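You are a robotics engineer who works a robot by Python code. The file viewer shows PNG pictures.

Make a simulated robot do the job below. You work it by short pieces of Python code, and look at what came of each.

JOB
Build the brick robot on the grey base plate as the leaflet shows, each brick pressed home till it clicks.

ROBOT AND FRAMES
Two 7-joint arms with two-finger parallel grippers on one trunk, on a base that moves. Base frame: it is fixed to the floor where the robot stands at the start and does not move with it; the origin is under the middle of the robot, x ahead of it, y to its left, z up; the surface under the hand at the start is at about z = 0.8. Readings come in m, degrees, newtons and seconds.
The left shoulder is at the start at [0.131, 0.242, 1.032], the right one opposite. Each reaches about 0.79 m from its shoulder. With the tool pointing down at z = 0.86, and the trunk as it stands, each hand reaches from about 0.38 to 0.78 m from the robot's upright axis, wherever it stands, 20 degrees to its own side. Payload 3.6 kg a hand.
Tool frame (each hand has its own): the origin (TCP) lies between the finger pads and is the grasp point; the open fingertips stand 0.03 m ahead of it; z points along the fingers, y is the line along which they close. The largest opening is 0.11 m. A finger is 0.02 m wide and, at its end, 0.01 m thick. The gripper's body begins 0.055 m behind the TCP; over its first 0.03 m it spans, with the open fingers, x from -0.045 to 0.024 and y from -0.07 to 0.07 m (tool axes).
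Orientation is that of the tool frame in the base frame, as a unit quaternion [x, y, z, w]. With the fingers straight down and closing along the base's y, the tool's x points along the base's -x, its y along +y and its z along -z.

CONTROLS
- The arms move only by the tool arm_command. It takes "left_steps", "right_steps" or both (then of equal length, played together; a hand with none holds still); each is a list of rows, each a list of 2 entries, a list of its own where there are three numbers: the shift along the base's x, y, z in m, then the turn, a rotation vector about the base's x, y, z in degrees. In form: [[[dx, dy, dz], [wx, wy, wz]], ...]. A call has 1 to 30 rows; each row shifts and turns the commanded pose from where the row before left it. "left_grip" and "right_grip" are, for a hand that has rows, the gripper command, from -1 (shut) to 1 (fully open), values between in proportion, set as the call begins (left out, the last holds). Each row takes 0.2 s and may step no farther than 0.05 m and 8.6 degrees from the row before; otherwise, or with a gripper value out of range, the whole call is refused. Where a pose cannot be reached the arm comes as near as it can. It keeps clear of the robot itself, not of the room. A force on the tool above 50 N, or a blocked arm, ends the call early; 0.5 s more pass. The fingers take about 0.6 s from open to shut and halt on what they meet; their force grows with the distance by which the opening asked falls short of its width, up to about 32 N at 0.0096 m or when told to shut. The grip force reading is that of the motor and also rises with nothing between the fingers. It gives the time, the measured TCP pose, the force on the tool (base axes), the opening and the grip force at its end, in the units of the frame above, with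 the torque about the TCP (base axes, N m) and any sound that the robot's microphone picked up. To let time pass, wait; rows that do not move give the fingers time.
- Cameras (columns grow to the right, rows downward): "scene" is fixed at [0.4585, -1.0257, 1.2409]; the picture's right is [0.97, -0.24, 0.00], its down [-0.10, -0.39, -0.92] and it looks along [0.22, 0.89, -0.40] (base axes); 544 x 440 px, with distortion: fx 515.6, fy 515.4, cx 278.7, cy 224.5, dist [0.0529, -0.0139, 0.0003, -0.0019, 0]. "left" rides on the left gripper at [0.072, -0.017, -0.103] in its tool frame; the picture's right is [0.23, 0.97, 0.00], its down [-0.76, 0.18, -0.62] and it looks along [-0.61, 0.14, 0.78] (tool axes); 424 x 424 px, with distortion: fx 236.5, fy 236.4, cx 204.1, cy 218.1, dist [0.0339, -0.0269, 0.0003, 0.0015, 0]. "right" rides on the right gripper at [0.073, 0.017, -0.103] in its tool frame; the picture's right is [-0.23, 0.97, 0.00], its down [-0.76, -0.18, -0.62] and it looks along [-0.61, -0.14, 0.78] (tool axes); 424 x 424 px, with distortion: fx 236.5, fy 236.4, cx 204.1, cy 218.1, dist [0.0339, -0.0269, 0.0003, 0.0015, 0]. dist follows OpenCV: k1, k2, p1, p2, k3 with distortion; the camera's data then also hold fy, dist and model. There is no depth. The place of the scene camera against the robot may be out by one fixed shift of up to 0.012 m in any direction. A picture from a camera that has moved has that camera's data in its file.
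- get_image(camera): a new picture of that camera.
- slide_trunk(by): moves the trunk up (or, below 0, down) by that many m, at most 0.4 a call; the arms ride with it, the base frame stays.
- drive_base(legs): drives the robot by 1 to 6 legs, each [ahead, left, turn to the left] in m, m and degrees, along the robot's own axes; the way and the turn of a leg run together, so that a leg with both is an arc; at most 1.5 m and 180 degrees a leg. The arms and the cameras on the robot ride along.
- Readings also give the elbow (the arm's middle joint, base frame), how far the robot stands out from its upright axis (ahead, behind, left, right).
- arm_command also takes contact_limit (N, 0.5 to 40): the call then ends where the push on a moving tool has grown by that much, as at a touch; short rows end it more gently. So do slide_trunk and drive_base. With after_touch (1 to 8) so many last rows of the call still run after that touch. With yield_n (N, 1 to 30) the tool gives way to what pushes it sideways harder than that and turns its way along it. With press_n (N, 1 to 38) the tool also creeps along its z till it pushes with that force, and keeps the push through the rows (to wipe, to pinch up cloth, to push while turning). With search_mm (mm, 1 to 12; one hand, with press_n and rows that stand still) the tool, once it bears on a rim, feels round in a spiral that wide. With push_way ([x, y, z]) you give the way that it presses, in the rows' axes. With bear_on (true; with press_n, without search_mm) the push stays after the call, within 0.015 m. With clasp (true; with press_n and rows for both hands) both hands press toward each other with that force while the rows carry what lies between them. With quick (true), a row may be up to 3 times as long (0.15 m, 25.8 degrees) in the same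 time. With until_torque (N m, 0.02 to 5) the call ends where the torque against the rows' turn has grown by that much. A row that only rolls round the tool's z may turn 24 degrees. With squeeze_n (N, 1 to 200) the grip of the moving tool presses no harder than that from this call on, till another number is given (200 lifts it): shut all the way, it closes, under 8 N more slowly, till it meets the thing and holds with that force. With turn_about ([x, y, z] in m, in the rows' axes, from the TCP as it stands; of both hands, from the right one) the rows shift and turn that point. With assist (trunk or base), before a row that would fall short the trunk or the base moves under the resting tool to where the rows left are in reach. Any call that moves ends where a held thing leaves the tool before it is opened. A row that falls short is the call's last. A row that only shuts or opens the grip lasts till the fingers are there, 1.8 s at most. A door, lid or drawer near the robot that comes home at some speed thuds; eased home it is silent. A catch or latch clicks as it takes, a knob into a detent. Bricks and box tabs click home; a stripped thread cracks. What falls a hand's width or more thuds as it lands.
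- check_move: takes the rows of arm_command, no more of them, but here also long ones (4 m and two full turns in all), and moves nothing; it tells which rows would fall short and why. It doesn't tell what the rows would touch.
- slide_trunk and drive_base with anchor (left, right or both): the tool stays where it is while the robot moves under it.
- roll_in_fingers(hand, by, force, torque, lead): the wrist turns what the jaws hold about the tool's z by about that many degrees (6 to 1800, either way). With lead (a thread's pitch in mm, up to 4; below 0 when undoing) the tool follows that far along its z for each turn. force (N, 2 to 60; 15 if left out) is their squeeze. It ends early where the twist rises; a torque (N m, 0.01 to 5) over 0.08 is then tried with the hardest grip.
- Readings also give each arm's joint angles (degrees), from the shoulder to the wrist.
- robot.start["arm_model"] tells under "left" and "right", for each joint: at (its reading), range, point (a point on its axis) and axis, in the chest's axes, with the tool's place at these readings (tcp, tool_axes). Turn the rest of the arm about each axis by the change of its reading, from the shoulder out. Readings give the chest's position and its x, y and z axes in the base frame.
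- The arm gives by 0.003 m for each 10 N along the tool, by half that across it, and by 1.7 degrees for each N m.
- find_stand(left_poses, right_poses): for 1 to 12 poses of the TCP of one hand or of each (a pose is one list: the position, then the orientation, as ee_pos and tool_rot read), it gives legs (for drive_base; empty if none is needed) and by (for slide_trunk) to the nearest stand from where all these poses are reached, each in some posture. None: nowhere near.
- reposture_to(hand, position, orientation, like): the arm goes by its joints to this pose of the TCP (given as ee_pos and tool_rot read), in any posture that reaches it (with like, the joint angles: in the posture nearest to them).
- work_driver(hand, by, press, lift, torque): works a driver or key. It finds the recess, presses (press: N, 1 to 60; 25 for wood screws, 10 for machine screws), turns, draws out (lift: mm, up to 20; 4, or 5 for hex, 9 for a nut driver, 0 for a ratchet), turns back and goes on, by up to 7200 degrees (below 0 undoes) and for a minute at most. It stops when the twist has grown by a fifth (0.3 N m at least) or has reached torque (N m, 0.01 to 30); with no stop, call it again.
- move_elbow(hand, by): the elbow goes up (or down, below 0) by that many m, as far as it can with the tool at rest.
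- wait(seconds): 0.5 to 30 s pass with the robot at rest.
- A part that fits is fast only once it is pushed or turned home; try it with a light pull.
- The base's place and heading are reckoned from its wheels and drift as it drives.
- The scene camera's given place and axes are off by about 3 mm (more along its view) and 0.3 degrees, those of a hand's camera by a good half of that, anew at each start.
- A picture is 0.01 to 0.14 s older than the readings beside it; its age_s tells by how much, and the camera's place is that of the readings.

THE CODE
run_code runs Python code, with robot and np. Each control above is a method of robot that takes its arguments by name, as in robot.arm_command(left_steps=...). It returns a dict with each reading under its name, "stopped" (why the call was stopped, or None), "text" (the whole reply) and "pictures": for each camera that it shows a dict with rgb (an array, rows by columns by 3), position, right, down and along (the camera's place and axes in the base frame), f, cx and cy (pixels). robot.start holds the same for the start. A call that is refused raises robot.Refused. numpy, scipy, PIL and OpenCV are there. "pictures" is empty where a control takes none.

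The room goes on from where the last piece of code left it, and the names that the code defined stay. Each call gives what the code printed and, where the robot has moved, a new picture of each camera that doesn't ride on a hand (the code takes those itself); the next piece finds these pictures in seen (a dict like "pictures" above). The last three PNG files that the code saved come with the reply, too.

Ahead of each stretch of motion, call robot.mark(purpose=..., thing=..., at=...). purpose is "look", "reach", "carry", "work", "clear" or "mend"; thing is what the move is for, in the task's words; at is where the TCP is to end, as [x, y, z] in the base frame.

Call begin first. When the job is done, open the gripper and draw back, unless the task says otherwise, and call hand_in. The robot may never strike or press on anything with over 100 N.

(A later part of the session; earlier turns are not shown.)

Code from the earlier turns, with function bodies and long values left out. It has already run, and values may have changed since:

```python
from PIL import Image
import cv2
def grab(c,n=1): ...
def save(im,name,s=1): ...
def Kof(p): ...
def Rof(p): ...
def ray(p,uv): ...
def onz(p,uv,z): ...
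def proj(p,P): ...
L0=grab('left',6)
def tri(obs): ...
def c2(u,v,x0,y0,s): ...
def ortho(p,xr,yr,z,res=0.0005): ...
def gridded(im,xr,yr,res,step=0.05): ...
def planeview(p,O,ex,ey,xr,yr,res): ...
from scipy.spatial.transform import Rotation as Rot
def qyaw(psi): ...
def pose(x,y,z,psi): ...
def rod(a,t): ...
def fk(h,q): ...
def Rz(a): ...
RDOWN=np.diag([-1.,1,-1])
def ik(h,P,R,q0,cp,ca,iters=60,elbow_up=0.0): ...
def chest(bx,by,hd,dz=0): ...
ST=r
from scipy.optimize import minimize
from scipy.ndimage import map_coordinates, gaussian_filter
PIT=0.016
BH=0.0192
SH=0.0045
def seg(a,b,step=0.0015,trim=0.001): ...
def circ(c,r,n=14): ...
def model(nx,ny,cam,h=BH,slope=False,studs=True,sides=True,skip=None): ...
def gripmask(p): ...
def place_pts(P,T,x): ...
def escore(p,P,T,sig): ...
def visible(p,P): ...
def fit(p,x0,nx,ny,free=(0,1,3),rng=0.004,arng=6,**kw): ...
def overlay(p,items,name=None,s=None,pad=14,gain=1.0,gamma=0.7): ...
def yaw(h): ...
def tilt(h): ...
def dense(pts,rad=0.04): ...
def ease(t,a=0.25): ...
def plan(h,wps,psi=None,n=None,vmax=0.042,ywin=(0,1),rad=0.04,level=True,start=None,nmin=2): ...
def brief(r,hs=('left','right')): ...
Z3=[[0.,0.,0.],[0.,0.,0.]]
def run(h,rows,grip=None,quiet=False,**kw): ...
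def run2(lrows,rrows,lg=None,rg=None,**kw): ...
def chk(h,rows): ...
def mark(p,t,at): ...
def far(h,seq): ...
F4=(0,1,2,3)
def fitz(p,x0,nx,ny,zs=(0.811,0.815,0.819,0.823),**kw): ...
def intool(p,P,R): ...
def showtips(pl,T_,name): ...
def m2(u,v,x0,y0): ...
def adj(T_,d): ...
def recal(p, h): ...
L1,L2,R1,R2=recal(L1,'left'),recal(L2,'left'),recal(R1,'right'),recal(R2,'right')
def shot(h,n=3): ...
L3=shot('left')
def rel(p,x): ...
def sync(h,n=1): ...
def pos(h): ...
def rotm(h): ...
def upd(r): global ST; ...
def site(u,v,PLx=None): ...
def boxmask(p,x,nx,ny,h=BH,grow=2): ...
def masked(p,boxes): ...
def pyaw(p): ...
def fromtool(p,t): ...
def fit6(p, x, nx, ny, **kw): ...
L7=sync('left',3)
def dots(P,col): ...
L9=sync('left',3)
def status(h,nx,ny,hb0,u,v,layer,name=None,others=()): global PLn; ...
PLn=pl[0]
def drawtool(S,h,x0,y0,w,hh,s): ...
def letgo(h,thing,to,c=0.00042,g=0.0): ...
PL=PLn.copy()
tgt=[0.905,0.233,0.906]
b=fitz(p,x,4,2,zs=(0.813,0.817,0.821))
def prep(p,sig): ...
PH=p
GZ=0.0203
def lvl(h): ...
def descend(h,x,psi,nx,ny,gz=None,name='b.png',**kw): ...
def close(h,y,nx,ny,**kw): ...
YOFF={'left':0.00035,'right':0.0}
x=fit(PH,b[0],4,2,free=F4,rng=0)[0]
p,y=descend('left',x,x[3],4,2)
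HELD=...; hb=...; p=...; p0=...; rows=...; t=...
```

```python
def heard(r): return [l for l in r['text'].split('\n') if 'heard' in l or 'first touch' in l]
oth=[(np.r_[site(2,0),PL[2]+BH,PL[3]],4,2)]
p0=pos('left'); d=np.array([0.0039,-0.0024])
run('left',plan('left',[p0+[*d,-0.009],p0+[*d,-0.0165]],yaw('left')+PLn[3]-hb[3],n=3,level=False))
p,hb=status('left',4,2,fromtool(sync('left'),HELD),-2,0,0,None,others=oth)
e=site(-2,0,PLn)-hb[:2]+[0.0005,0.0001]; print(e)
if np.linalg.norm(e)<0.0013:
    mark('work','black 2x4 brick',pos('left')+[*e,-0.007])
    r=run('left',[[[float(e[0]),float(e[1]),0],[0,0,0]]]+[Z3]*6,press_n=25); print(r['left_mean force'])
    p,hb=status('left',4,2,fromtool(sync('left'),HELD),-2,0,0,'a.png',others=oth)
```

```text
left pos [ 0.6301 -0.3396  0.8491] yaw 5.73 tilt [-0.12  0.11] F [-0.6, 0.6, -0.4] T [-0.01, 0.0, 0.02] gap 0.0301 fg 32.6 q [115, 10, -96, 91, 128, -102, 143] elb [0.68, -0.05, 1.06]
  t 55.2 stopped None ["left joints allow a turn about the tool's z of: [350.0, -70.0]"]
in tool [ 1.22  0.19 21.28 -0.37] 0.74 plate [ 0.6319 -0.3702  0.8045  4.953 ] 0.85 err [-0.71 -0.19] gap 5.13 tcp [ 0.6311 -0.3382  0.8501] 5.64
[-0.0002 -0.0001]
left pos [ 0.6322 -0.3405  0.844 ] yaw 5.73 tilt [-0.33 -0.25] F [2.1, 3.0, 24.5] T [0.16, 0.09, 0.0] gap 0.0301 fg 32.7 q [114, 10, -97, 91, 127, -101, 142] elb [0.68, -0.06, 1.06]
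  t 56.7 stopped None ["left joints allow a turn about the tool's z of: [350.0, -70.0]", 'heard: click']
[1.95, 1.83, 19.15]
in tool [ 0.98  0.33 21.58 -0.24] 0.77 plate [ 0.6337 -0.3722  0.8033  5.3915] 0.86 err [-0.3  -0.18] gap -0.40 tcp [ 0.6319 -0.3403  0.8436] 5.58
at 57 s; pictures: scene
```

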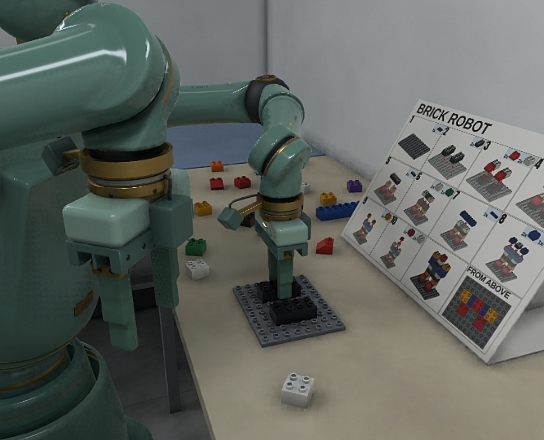

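```python
BUILT=[dict(u=2,v=0,L=0,nx=4,ny=2),dict(u=-2,v=0,L=0,nx=4,ny=2)]
def bl(b): return np.array([b['v']*PIT,-b['u']*PIT,(b['L']+1)*BH])
def hit_box(P,cam,lo,hi):
    D=cam-P
    with np.errstate(divide='ignore',invalid='ignore'):
        t0=(lo-P)/D; t1=(hi-P)/D
    tn=np.minimum(t0,t1).max(1); tf=np.maximum(t0,t1).min(1)
    return (tf>np.maximum(tn,0)+1e-9)
def struct_pts(cam,built=None):
    built=BUILT if built is None else built
    parts=[(np.zeros(3),8,10,dict(h=0.0048),-1)]+[(bl(b),b['nx'],b['ny'],dict(slope=b.get('slope',False)),b['L']) for b in built]
    Ps=[];Ts=[];Ls=[]
    for i,(c,nx,ny,kw,L) in enumerate(parts):
        P,T,k=model(nx,ny,cam-c,**kw); P=P+c; ok=np.ones(len(P),bool)
        for j,(c2_,mx,my,kw2,L2_) in enumerate(parts):
            if j==0 or j==i: continue
            hw=np.array([mx*PIT/2-0.0003,my*PIT/2-0.0003])
            ok&=~hit_box(P,cam,np.r_[c2_[:2]-hw,c2_[2]-BH+0.0003],np.r_[c2_[:2]+hw,c2_[2]-0.0003])
            if not(L2_==L and False):
                for sx in range(mx):
                    for sy in range(my):
                        sc=c2_[:2]+[(sx-(mx-1)/2)*PIT,(sy-(my-1)/2)*PIT]
                        ok&=~hit_box(P,cam,np.r_[sc-0.004,c2_[2]],np.r_[sc+0.004,c2_[2]+SH])
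        Ps.append(P[ok]);Ts.append(T[ok]);Ls.append(np.full(ok.sum(),L))
    return np.vstack(Ps),np.vstack(Ts),np.concatenate(Ls)
def fit_struct(p,x0,held=None,rng=0.003,minL=-1,lean=False,built=None,wtop=1.0):
    """returns plate pose x (4), rotation R of the model, score"""
    q=masked(p,[held] if held is not None else []); x=np.array(x0,float)
    P,T,L=struct_pts(Rz(x[3]).T@(p['position']-x[:3]),built); ok=visible(q,place_pts(P,T,x)[0])&(L>=minL); P,T,L=P[ok],T[ok],L[ok]
    w=np.where(L<0,1.0/wtop,1.0); w/=w.sum()
    if rng>0:
        sub=slice(None,None,max(1,len(P)//400)); g=np.arange(-rng,rng+1e-9,0.001); best=(-1e9,x)
        for dx in g:
            for dy in g:
                y=x+[dx,dy,0,0]; s=escore(q,*place_pts(P[sub],T[sub],y),1.0)@w[sub]
                if s>best[0]: best=(s,y)
        x=best[1]
    c=(P*w[:,None]).sum(0); cw=Rz(x[3])@c+x[:3]; n=6 if lean else 4
    def tf(d):
        R=Rz(x[3]+d[3]*0.7)
        if lean: R=Rot.from_rotvec(np.radians([d[4],d[5],0])*0.5).as_matrix()@R
        return R,cw+d[:3]*0.001-R@c
    d=np.zeros(n)
    for sig in(1.0,0.7):
        def f(d):
            R,t=tf(d); return -escore(q,P@R.T+t,T@R.T,sig)@w
        o=minimize(f,d,method='Nelder-Mead',options=dict(initial_simplex=d+np.r_[np.zeros((1,n)),0.5*np.eye(n)],xatol=0.01,fatol=1e-6)); d=o.x
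    R,t=tf(d); return dict(x=np.r_[t,x[3]+d[3]*0.7],R=R,t=t,s=-o.fun,P=P@R.T+t,lean=d[4:]*0.5,n=len(P))
def show(p,sets,name,s=3,gamma=0.7):
    UV=[proj(p,P) for P in sets]; a=np.vstack(UV); H,W=p['rgb'].shape[:2]
    x0,y0=np.clip(a.min(0)-10,0,[W-10,H-10]).astype(int); x1,y1=np.clip(a.max(0)+10,10,[W,H]).astype(int)
    s=max(2,min(8,int(850/max(x1-x0,y1-y0))))
    im=255*(np.clip(p['rgb'][y0:y1,x0:x1],0,255)/255)**gamma
    im=np.clip(cv2.resize(im.astype(np.float32),None,fx=s,fy=s,interpolation=cv2.INTER_CUBIC),0,255).astype(np.uint8); raw=im.copy()
    for i,uv in enumerate(UV):
        for u,v in uv: cv2.circle(im,(int(round((u-x0+.5)*s-.5)),int(round((v-y0+.5)*s-.5))),1,[(255,0,255),(0,255,255),(255,255,0)][i%3],-1)
    Image.fromarray(np.hstack([raw,im])).save(name)
p=letgo('left','black 2x4 brick',pos('left')+[0,0,0.06])
f=fit_struct(p,PLn); print(f['x'],f['s']); f6=fit_struct(p,f['x'],rng=0,lean=True); print(f6['x'],f6['lean'],f6['s'])
f1=fit_struct(p,f['x'],rng=0,minL=0); print('feet only',f1['x'],f1['s'])
show(p,[f['P']],'a.png'); PL=f['x'].copy()
xs,s=fit(recal(L0,'left'),[0.599,0.205,0.817,88],2,2,rng=0.006,arng=9,slope=True); print('RSb in L0',xs,s); overlay(recal(L0,'left'),[(xs,2,2,dict(slope=True))],'b.png')
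xa,s=fit(L1,[0.752,-0.189,0.817,-24],2,2,rng=0.006,arng=9,slope=True); print('RSa in L1',xa,s); overlay(L1,[(xa,2,2,dict(slope=True))],'c.png')
p0=pos('left')
far('left',[([p0[0],p0[1],0.92],5),([0.6,0.205,0.91],88),([0.6,0.205,0.837],88),([0.6,0.205,0.92],88),([0.62,-0.40,0.9],5)])
sync('right'); far('right',[([0.60,-0.561,0.91],-32),([0.60,-0.561,0.837],-32),([0.60,-0.561,0.91],-32),([0.652,-0.402,0.9],-85),([0.652,-0.402,0.86],-85),([0.652,-0.402,0.92],-85),([0.511,-0.233,0.91],-72),([0.511,-0.233,0.837],-72),([0.511,-0.233,0.91],-72),([0.647,-0.339,0.86],-85)])
```

```text
eased [0.3, 0.3, 2.5] []
opened [0.5, -0.1, 0.2] 0.0554 []
[ 0.6322 -0.3721  0.8049  5.3287] 0.8076623024543296
[ 0.6322 -0.3721  0.8049  5.3343] [0.0315 0.0288] 0.809284954469346
feet only [ 0.6323 -0.3721  0.8048  5.3008] 0.7551712667080626
RSb in L0 [ 0.6032  0.2036  0.817  89.2424] 0.7772826119290662
RSa in L1 [  0.7539  -0.1932   0.817  -23.0034] 0.8770365882070131
left hand would fall short: row 2, 3, 4, 5 (row 2: joint 1, 4, 7 at its end (1 is at the shoulder); short by 0.222 m and 34.0 degrees; another posture of the arm reaches the last pose; with assist the robot looks for a place from which the rows are in reach)
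right hand would fall short: row 4, 5, 6, 7, 8, 9, 10 (row 4: the arm would meet the other arm; short by 0.084 m and 27.0 degrees; the last pose is in reach with the trunk moved by 0.2 m; with assist the robot looks for a place from which the rows are in reach)
at 58 s; pictures: scene, a.png, b.png, c.png
```

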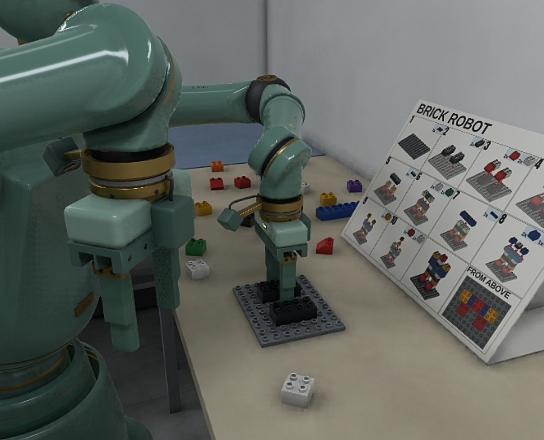

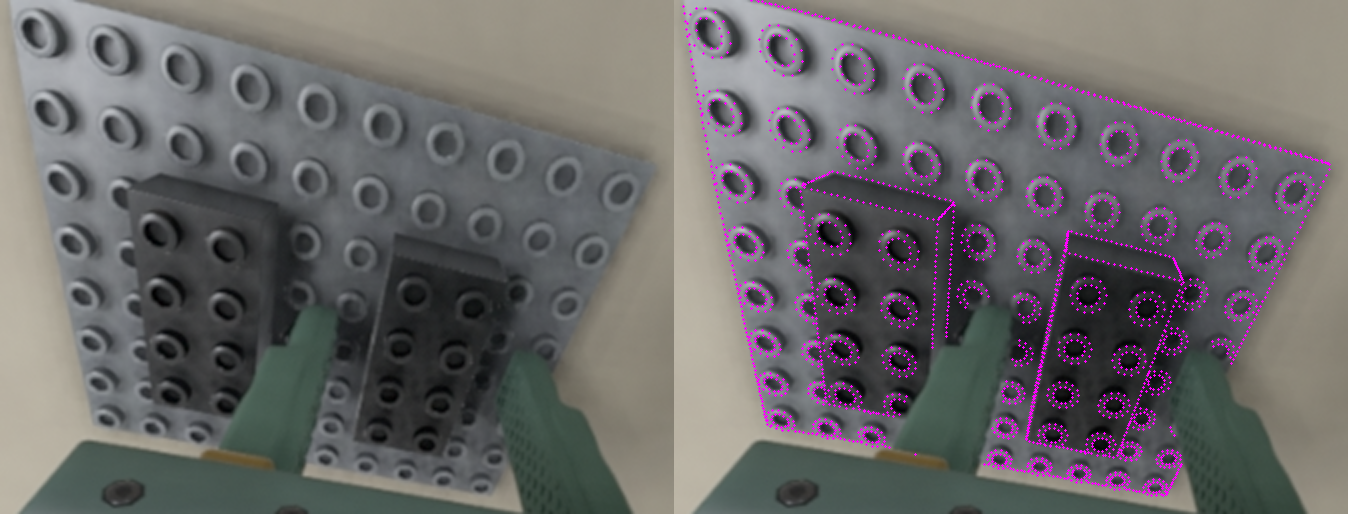

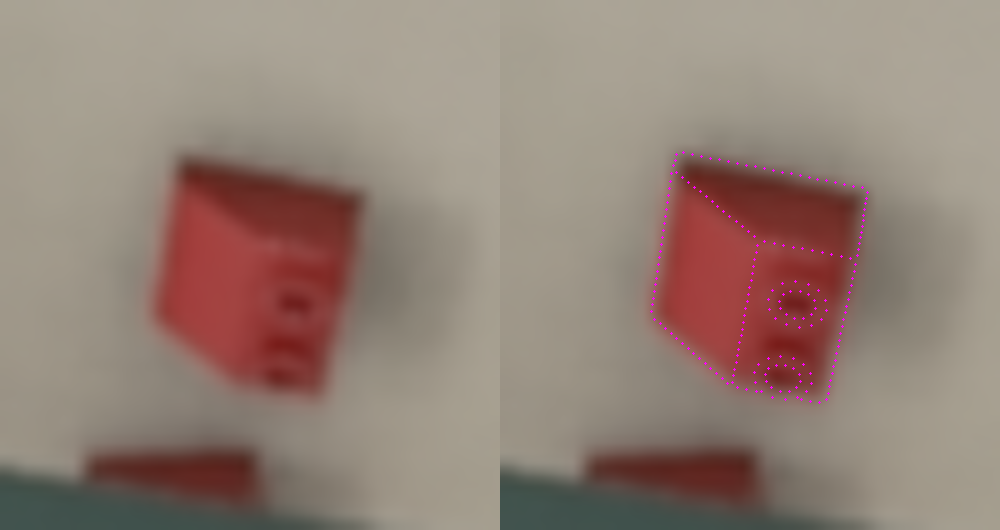

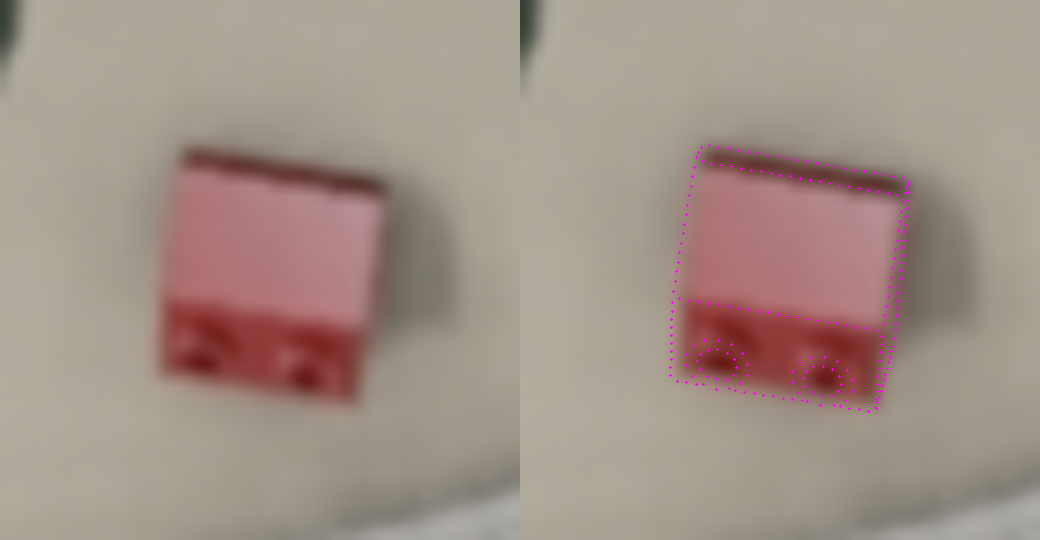

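```python
ZT=0.8165
def hover(h,thing,x,psi,via=(),up=0.07,zc=None,ywin=(0.15,0.9),rad=0.05,test=True,other=None,grip=None):
    p0=pos(h); t=np.array([x[0],x[1],ZT+GZ+up]); zc=max(t[2],p0[2]+0.055) if zc is None else zc
    mark('reach',thing,[x[0],x[1],ZT+GZ])
    rows=plan(h,[[p0[0],p0[1],zc]]+list(via)+[t],psi,ywin=ywin,rad=rad,level=False)
    if test and other is None:
        tx=robot.check_move(**{h+'_steps':rows[:30]})['text']
        if 'every row' not in tx: print(tx); return None
    if other is None: run(h,rows,grip=grip)
    else:
        o='left' if h=='right' else 'right'; d={h:rows,o:other}; run2(d['left'],d['right'])
    return sync(h,3)
def locate(p,x,nx,ny,rng=0.006,arng=6,name='a.png',**kw):
    x0,s=fit(p,[x[0],x[1],ZT,x[3]],nx,ny,rng=rng,arng=arng,**kw)
    y,s2=fit(p,x0,nx,ny,free=F4,rng=0,**kw)
    print('seen',x0,round(s,2),'free z',y,round(s2,2),'in tool',rel(p,y))
    # blend the height with the known table height, along the ray
    z=np.clip(0.5*(y[2]+0.0007)+0.5*ZT,ZT-0.002,ZT+0.002); o=y.copy(); o[:3]=p['position']+(y[:3]-p['position'])*(z-p['position'][2])/(y[2]-p['position'][2])
    if name: overlay(p,[(o,nx,ny,kw)],name)
    return o,s2
p=hover('left','red slope brick',xa,-23,zc=0.915)
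x,s=locate(p,xa,2,2,slope=True); save(p['rgb'],'b.png',2)
```

```text
left pos [ 0.7544 -0.1933  0.9046] yaw -22.49 tilt [-0.2   0.16] F [0.5, 0.0, 0.3] T [0.03, -0.02, 0.0] gap 0.0554 fg 0.2 q [115, 37, -87, 95, 136, -118, 101] elb [0.7, 0.09, 1.06]
  t 60.1 stopped None ["left joints allow a turn about the tool's z of: [300.0, -110.0]"]
seen [  0.7568  -0.1924   0.8165 -22.7724] 0.83 free z [  0.7581  -0.1927   0.8133 -22.657 ] 0.84 in tool [-3.19  1.41 92.42  0.12]
at 60 s; pictures: scene, a.png, b.png
```

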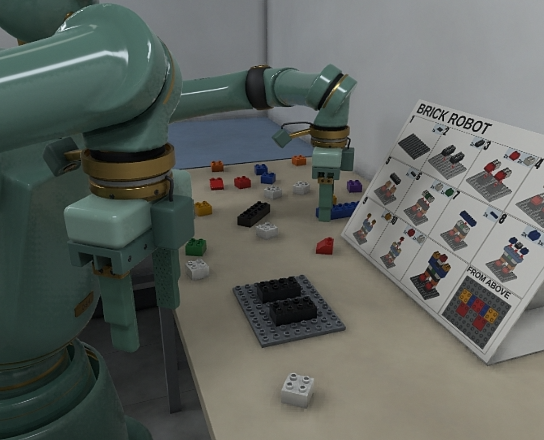

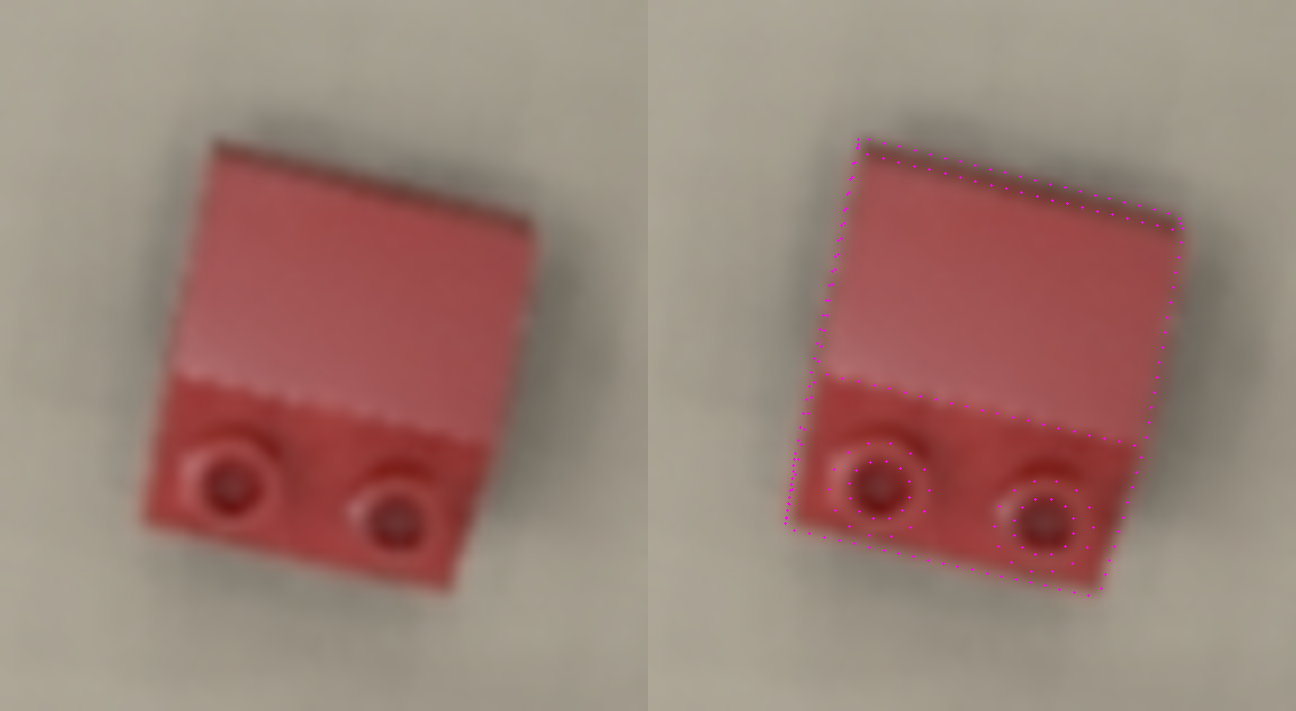

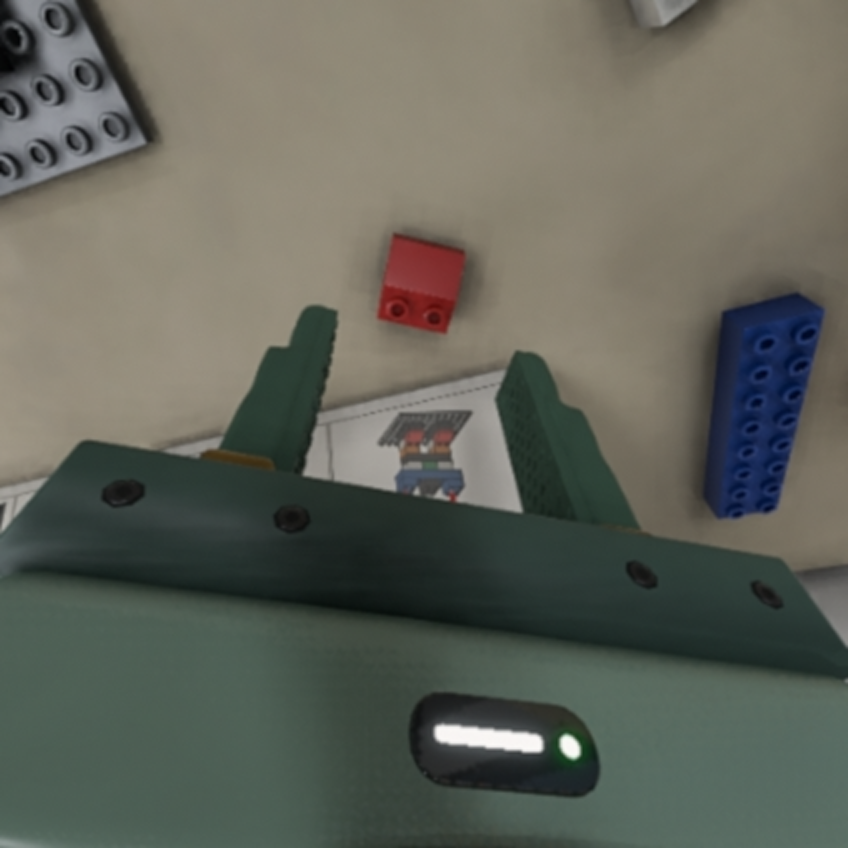

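```python
def bkw(b): return dict(slope=True) if b.get('slope') else {}
def carry(h,thing,b,psi,via=(),lift=0.07,above=0.022,zc=None,ywin=(0.15,0.9),rad=0.05,off=(0,0),test=True):
    p0=pos(h); c=Rz(PL[3])@(bl(b)+[off[0],off[1],0])+PL[:3]; t=c-Rz(psi)@RDOWN@(HELD[:3]/1000)
    mark('carry',thing,t)
    top=max([x['L'] for x in BUILT])+1
    zc=max(t[2]+above+0.018,PL[2]+(top+1)*BH+SH+HELD[2]/1000+0.018) if zc is None else zc
    rows=plan(h,[[p0[0],p0[1],p0[2]+lift]]+list(via)+[[t[0],t[1],zc],t+[0,0,above]],psi,ywin=ywin,rad=rad,level=False)
    if test:
        tx=robot.check_move(**{h+'_steps':rows[:30]})['text']
        if 'every row' not in tx: print(tx); return False
    r=run(h,rows); return not r['stopped']
def measure(h,b,name=None,rng=0.004,refit=True,**kw):
    """error of the held brick against its place, from one hand picture"""
    global PL
    p=sync(h,3); hb=fromtool(p,HELD); hb2,s=fit(p,hb,b['nx'],b['ny'],free=F4,rng=0,**bkw(b)); t=rel(p,hb2)
    if refit:
        # keep the depth found at the grasp, take the direction from this picture
        y=hb2.copy(); y[:3]=p['position']+(y[:3]-p['position'])*(0.5*(hb[2]+hb2[2])-p['position'][2])/(y[2]-p['position'][2]); y[3]=0.5*(y[3]+hb[3]); hb=y
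    f=fit_struct(p,PL,held=(hb,b['nx'],b['ny']),rng=rng,**kw); PL=f['x'].copy()
    e=f['R']@bl(b)+f['t']-hb[:3]; da=(PL[3]-hb[3]+45)%90-45
    print('held',t,'%.2f'%s,'| model',PL,'%.2f'%f['s'],f['n'],'| err mm',(e*1000).round(2),'yaw %.2f'%da,'tilt',tilt(h)[:2].round(2))
    if name:
        P,T,k=model(b['nx'],b['ny'],Rz(hb[3]).T@(p['position']-hb[:3]),**bkw(b)); show(p,[f['P'],place_pts(P,T,hb)[0]],name)
    return e,da,p
def lower(h,e,da,away=None,stop=0.0065):
    p0=pos(h); t=p0+e+[0,0,stop]
    if away is None: rows=plan(h,[[t[0],t[1],0.5*(p0[2]+t[2])],t],yaw(h)+da,n=3,level=lvl(h))
    else:
        a=Rz(PL[3])@np.array([away[0],away[1],0])
        rows=plan(h,[np.array([t[0],t[1],p0[2]-0.003])+a,t+a+[0,0,0.004],t+0.3*a],yaw(h)+da,n=5,ywin=(0,0.5),level=lvl(h),rad=0.004)
    return run(h,rows)
def press(h,thing,e,F=22,n=6,da=0):
    mark('work',thing,pos(h)+e)
    r=run(h,[[[float(e[0]),float(e[1]),0],[0,0,float(da)]]]+[Z3]*n,press_n=F); return r
def clicked(r): return 'click' in r['text']
b=dict(u=2,v=-1,L=1,nx=2,ny=2,slope=True)
p,y=descend('left',x,x[3],2,2,gz=0.017,slope=True); t=rel(p,y)
if abs(t[0])<2.5 and abs(t[1])<3 and 15<t[2]<21:
    HELD=close('left',y,2,2,slope=True)
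    if carry('left','red slope brick',b,PL[3]):
        e,da,p=measure('left',b,'a.png')
```

```text
left pos [ 0.7565 -0.1946  0.832 ] yaw -22.49 tilt [0.02 0.11] F [-0.1, 0.4, 0.2] T [0.0, -0.03, 0.01] gap 0.0554 fg 0.1 q [104, 36, -86, 96, 124, -112, 98] elb [0.7, 0.09, 1.02]
  t 61.4 stopped None ["left joints allow a turn about the tool's z of: [300.0, -110.0]"]
at grasp [  0.7565  -0.1946   0.8143 -22.5576] [-0.98  0.44 19.29  0.19] 0.95
held [-0.42  0.8  18.77  0.16] 0.91 gap 0.0308 F [-0.8, -1.4, 2.1]
left pos [ 0.6188 -0.4069  0.8829] yaw 5.73 tilt [ 0.23 -0.1 ] F [0.1, 0.0, 0.2] T [0.01, 0.0, -0.01] gap 0.0308 fg 32.1 q [119, -4, -96, 73, 135, -105, 139] elb [0.64, -0.12, 1.09]
  t 65.2 stopped None ["left joints allow a turn about the tool's z of: [340.0, -60.0]"]
held [ 0.16  0.61 17.7  -0.13] 0.84 | model [ 0.6334 -0.3723  0.8048  5.3412] 0.72 1803 | err mm [  0.83  -0.18 -21.46] yaw -0.16 tilt [ 0.43 -0.01]
at 65 s; pictures: scene, b.png, a.png
```

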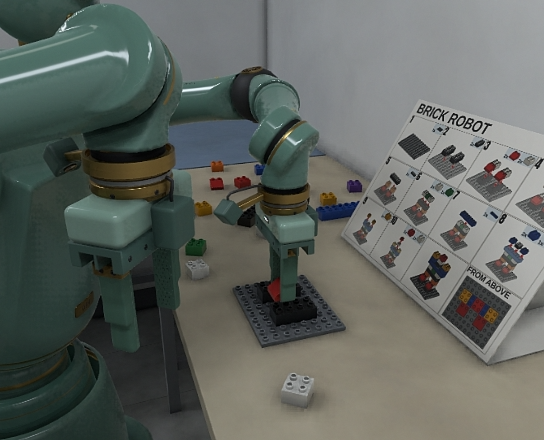

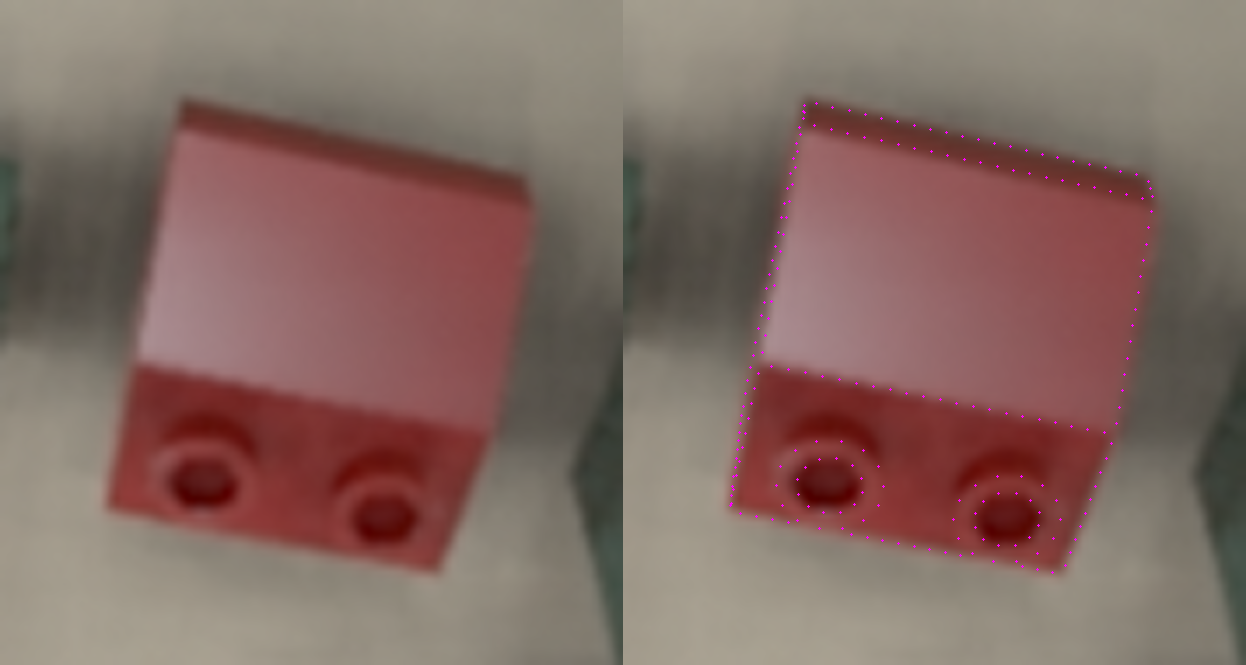

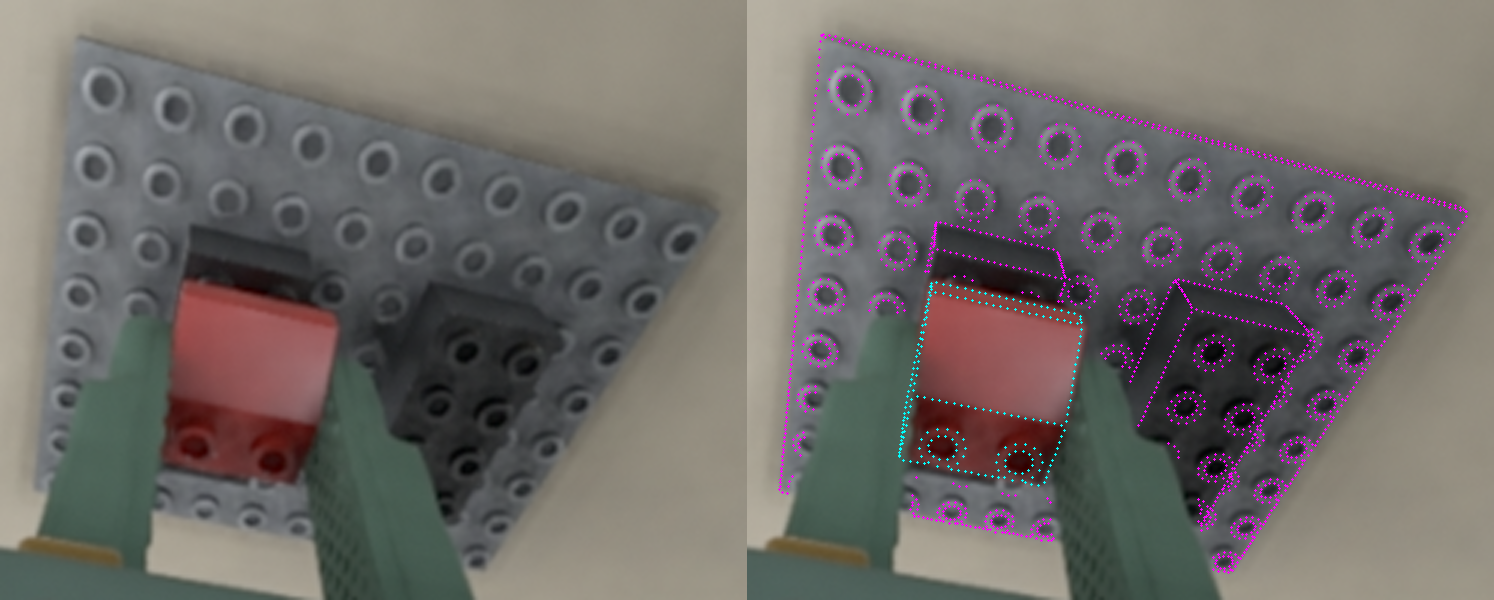

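```python
def seat(h,thing,b,e,da,away=None,F=22,n=6,tol=0.0015,bias=(0,0),name='a.png'):
    lower(h,e,da,away)
    e,da,p=measure(h,b,None,rng=0.002)
    e[:2]+=bias
    if np.linalg.norm(e[:2])>tol or abs(da)>1.5: print('too far off; not pressed'); return False
    r=press(h,thing,e,F,n,da=da if abs(da)>0.4 else 0)
    e,da,p=measure(h,b,name,rng=0.002)
    if clicked(r): BUILT.append(b); print('CLICK')
    return clicked(r)
ok=seat('left','red slope brick',b,e,da)
p0=pos('left')
far('left',[([p0[0],p0[1],0.93],5),([0.72,0.0,0.93],30),([0.66,0.17,0.91],70),([0.603,0.204,0.905],89),([0.603,0.204,0.834],89),([0.603,0.204,0.91],89),([0.72,0.0,0.93],30),([0.614,-0.341,0.89],5)])
far('left',[([p0[0],p0[1],0.93],5),([0.68,0.0,0.93],-50),([0.603,0.204,0.905],-91),([0.603,0.204,0.834],-91),([0.603,0.204,0.91],-91),([0.68,0.0,0.93],-130),([0.614,-0.341,0.89],-175),([0.614,-0.341,0.86],-175)])
```

```text
left pos [ 0.6197 -0.4064  0.8674] yaw 5.16 tilt [-0.21 -0.35] F [0.2, -0.3, 1.3] T [0.03, 0.0, -0.01] gap 0.0308 fg 31.9 q [116, -3, -95, 74, 132, -105, 139] elb [0.65, -0.12, 1.07]
  t 66.1 stopped None ["left joints allow a turn about the tool's z of: [340.0, -60.0]"]
held [ 0.38  0.49 17.26 -0.12] 0.86 | model [ 0.6327 -0.3728  0.8033  5.17  ] 0.75 1808 | err mm [-0.7   0.06 -7.01] yaw 0.08 tilt [-0.07 -0.26]
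left pos [ 0.6195 -0.4062  0.8627] yaw 5.27 tilt [-0.32 -0.47] F [2.1, 1.7, 21.1] T [0.14, -0.12, 0.0] gap 0.0308 fg 32.3 q [116, -3, -96, 74, 131, -104, 139] elb [0.65, -0.12, 1.07]
  t 67.7 stopped None ["left joints allow a turn about the tool's z of: [340.0, -60.0]"]
held [ 0.04  0.55 17.81  0.15] 0.83 | model [ 0.6323 -0.3718  0.8048  5.4355] 0.75 1782 | err mm [-0.3  -0.11 -1.64] yaw 0.11 tilt [-0.18 -0.51]
every row is in reach
every row is in reach
at 68 s; pictures: scene, a.png
```

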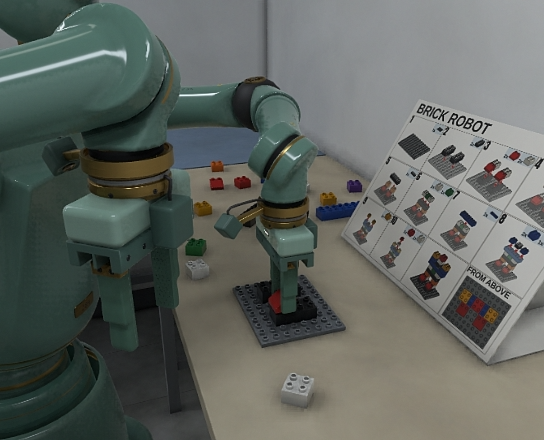

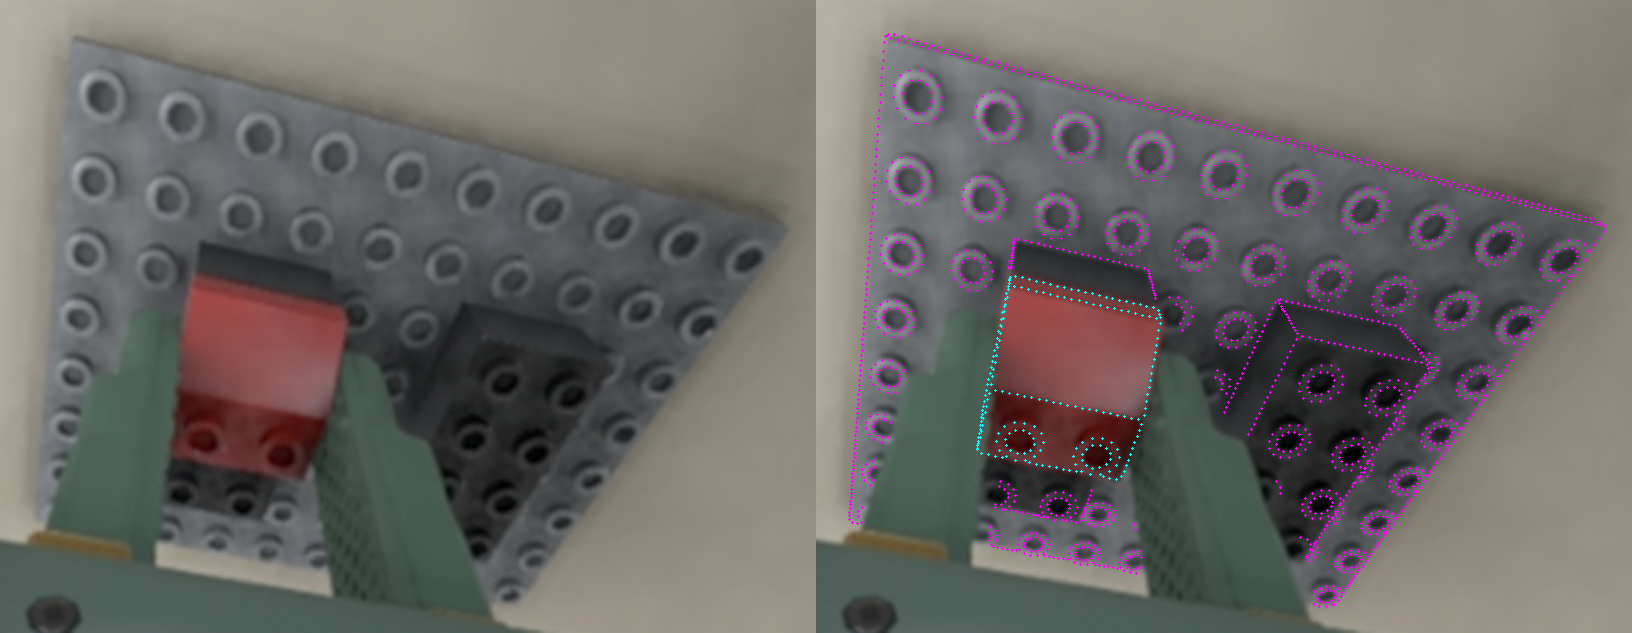

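```python
r=run('left',[Z3]*5,press_n=33); print(r['left_mean force'])
e,da,p=measure('left',b,'a.png',rng=0.002)
S=grab('scene',6); save(255*(S['rgb'][280:340,250:330]*1.5/255)**0.7,'b.png',12)
```

```text
left pos [ 0.6194 -0.4061  0.8626] yaw 5.39 tilt [-0.55 -0.6 ] F [3.2, 2.0, 32.3] T [0.14, -0.16, -0.03] gap 0.0308 fg 32.1 q [116, -3, -96, 74, 131, -104, 139] elb [0.65, -0.12, 1.07]
  t 68.9 stopped None ["left joints allow a turn about the tool's z of: [340.0, -60.0]"]
[2.61, 2.06, 30.58]
held [ 0.21  0.34 17.42  0.17] 0.83 | model [ 0.6324 -0.3717  0.8055  5.3322] 0.76 1786 | err mm [-0.21  0.04 -1.72] yaw 0.06 tilt [-0.35 -0.6 ]
at 69 s; pictures: scene, a.png, b.png
```

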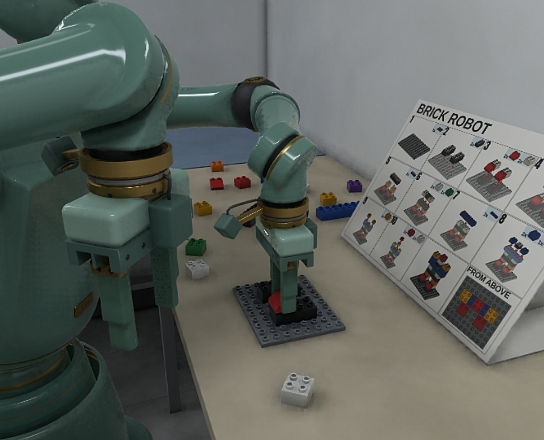

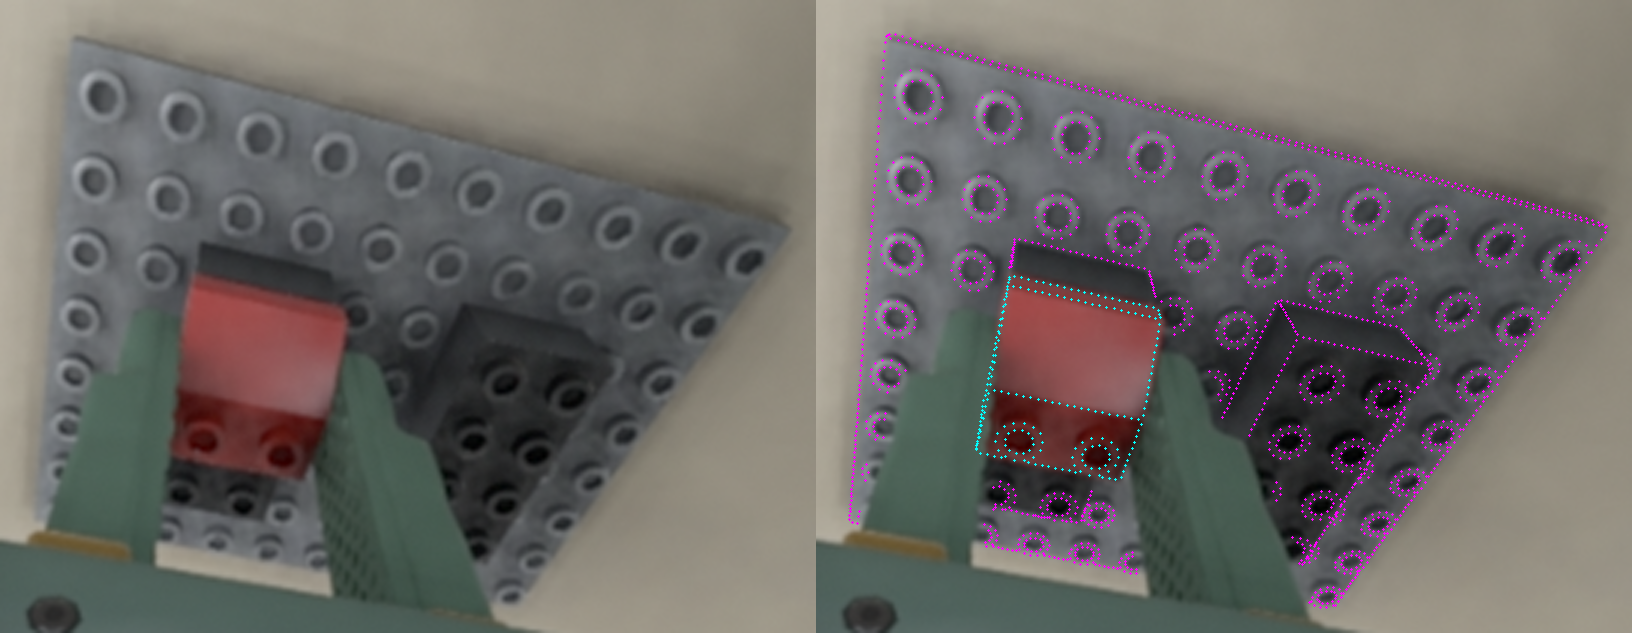

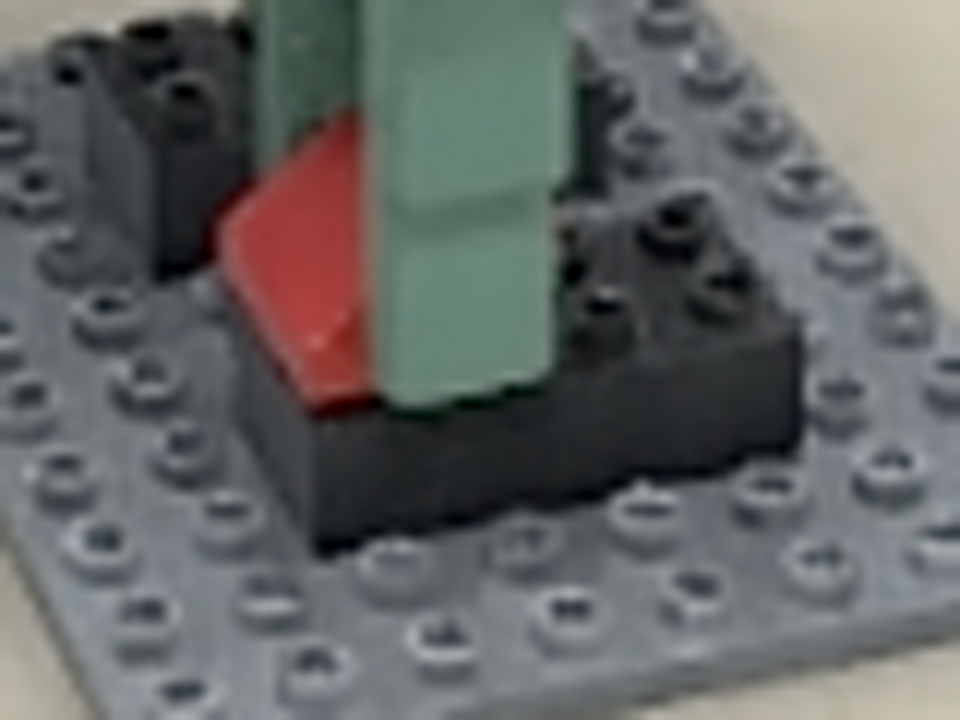

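```python
S=grab('scene',10)
fs=fit_struct(S,[0.631,-0.371,0.8061,5.3],rng=0.003); print(fs['x'],fs['s'])
c=np.r_[fs['R']@bl(b)+fs['t'],fs['x'][3]]
P,T,k=model(2,2,Rz(c[3]).T@(S['position']-c[:3]),slope=True)
def show2(p,sets,box,name,s,gain=1.0,gamma=1.0):
    x0,y0,x1,y1=box
    im=255*(np.clip(p['rgb'][y0:y1,x0:x1]*gain,0,255)/255)**gamma
    im=np.clip(cv2.resize(im.astype(np.float32),None,fx=s,fy=s,interpolation=cv2.INTER_CUBIC),0,255).astype(np.uint8); raw=im.copy()
    for i,P in enumerate(sets):
        for u,v in proj(p,P): cv2.circle(im,(int(round((u-x0+.5)*s-.5)),int(round((v-y0+.5)*s-.5))),1,[(255,0,255),(0,255,255),(255,255,0)][i%3],-1)
    Image.fromarray(np.hstack([raw,im])).save(name)
show2(S,[fs['P'],place_pts(P,T,c)[0]],(260,280,305,332),'a.png',18,gain=2.2)
f=fit_struct(p,PL,held=(fromtool(p,HELD),2,2),rng=0)
c=np.r_[f['R']@bl(b)+f['t'],f['x'][3]]; P,T,k=model(2,2,Rz(c[3]).T@(p['position']-c[:3]),slope=True)
show2(p,[f['P'],place_pts(P,T,c)[0]],(170,115,260,230),'b.png',9,gain=1.8)
```

```text
[ 0.6318 -0.3685  0.8041  5.3076] 0.6251342195173946
at 69 s; pictures: a.png, b.png
```

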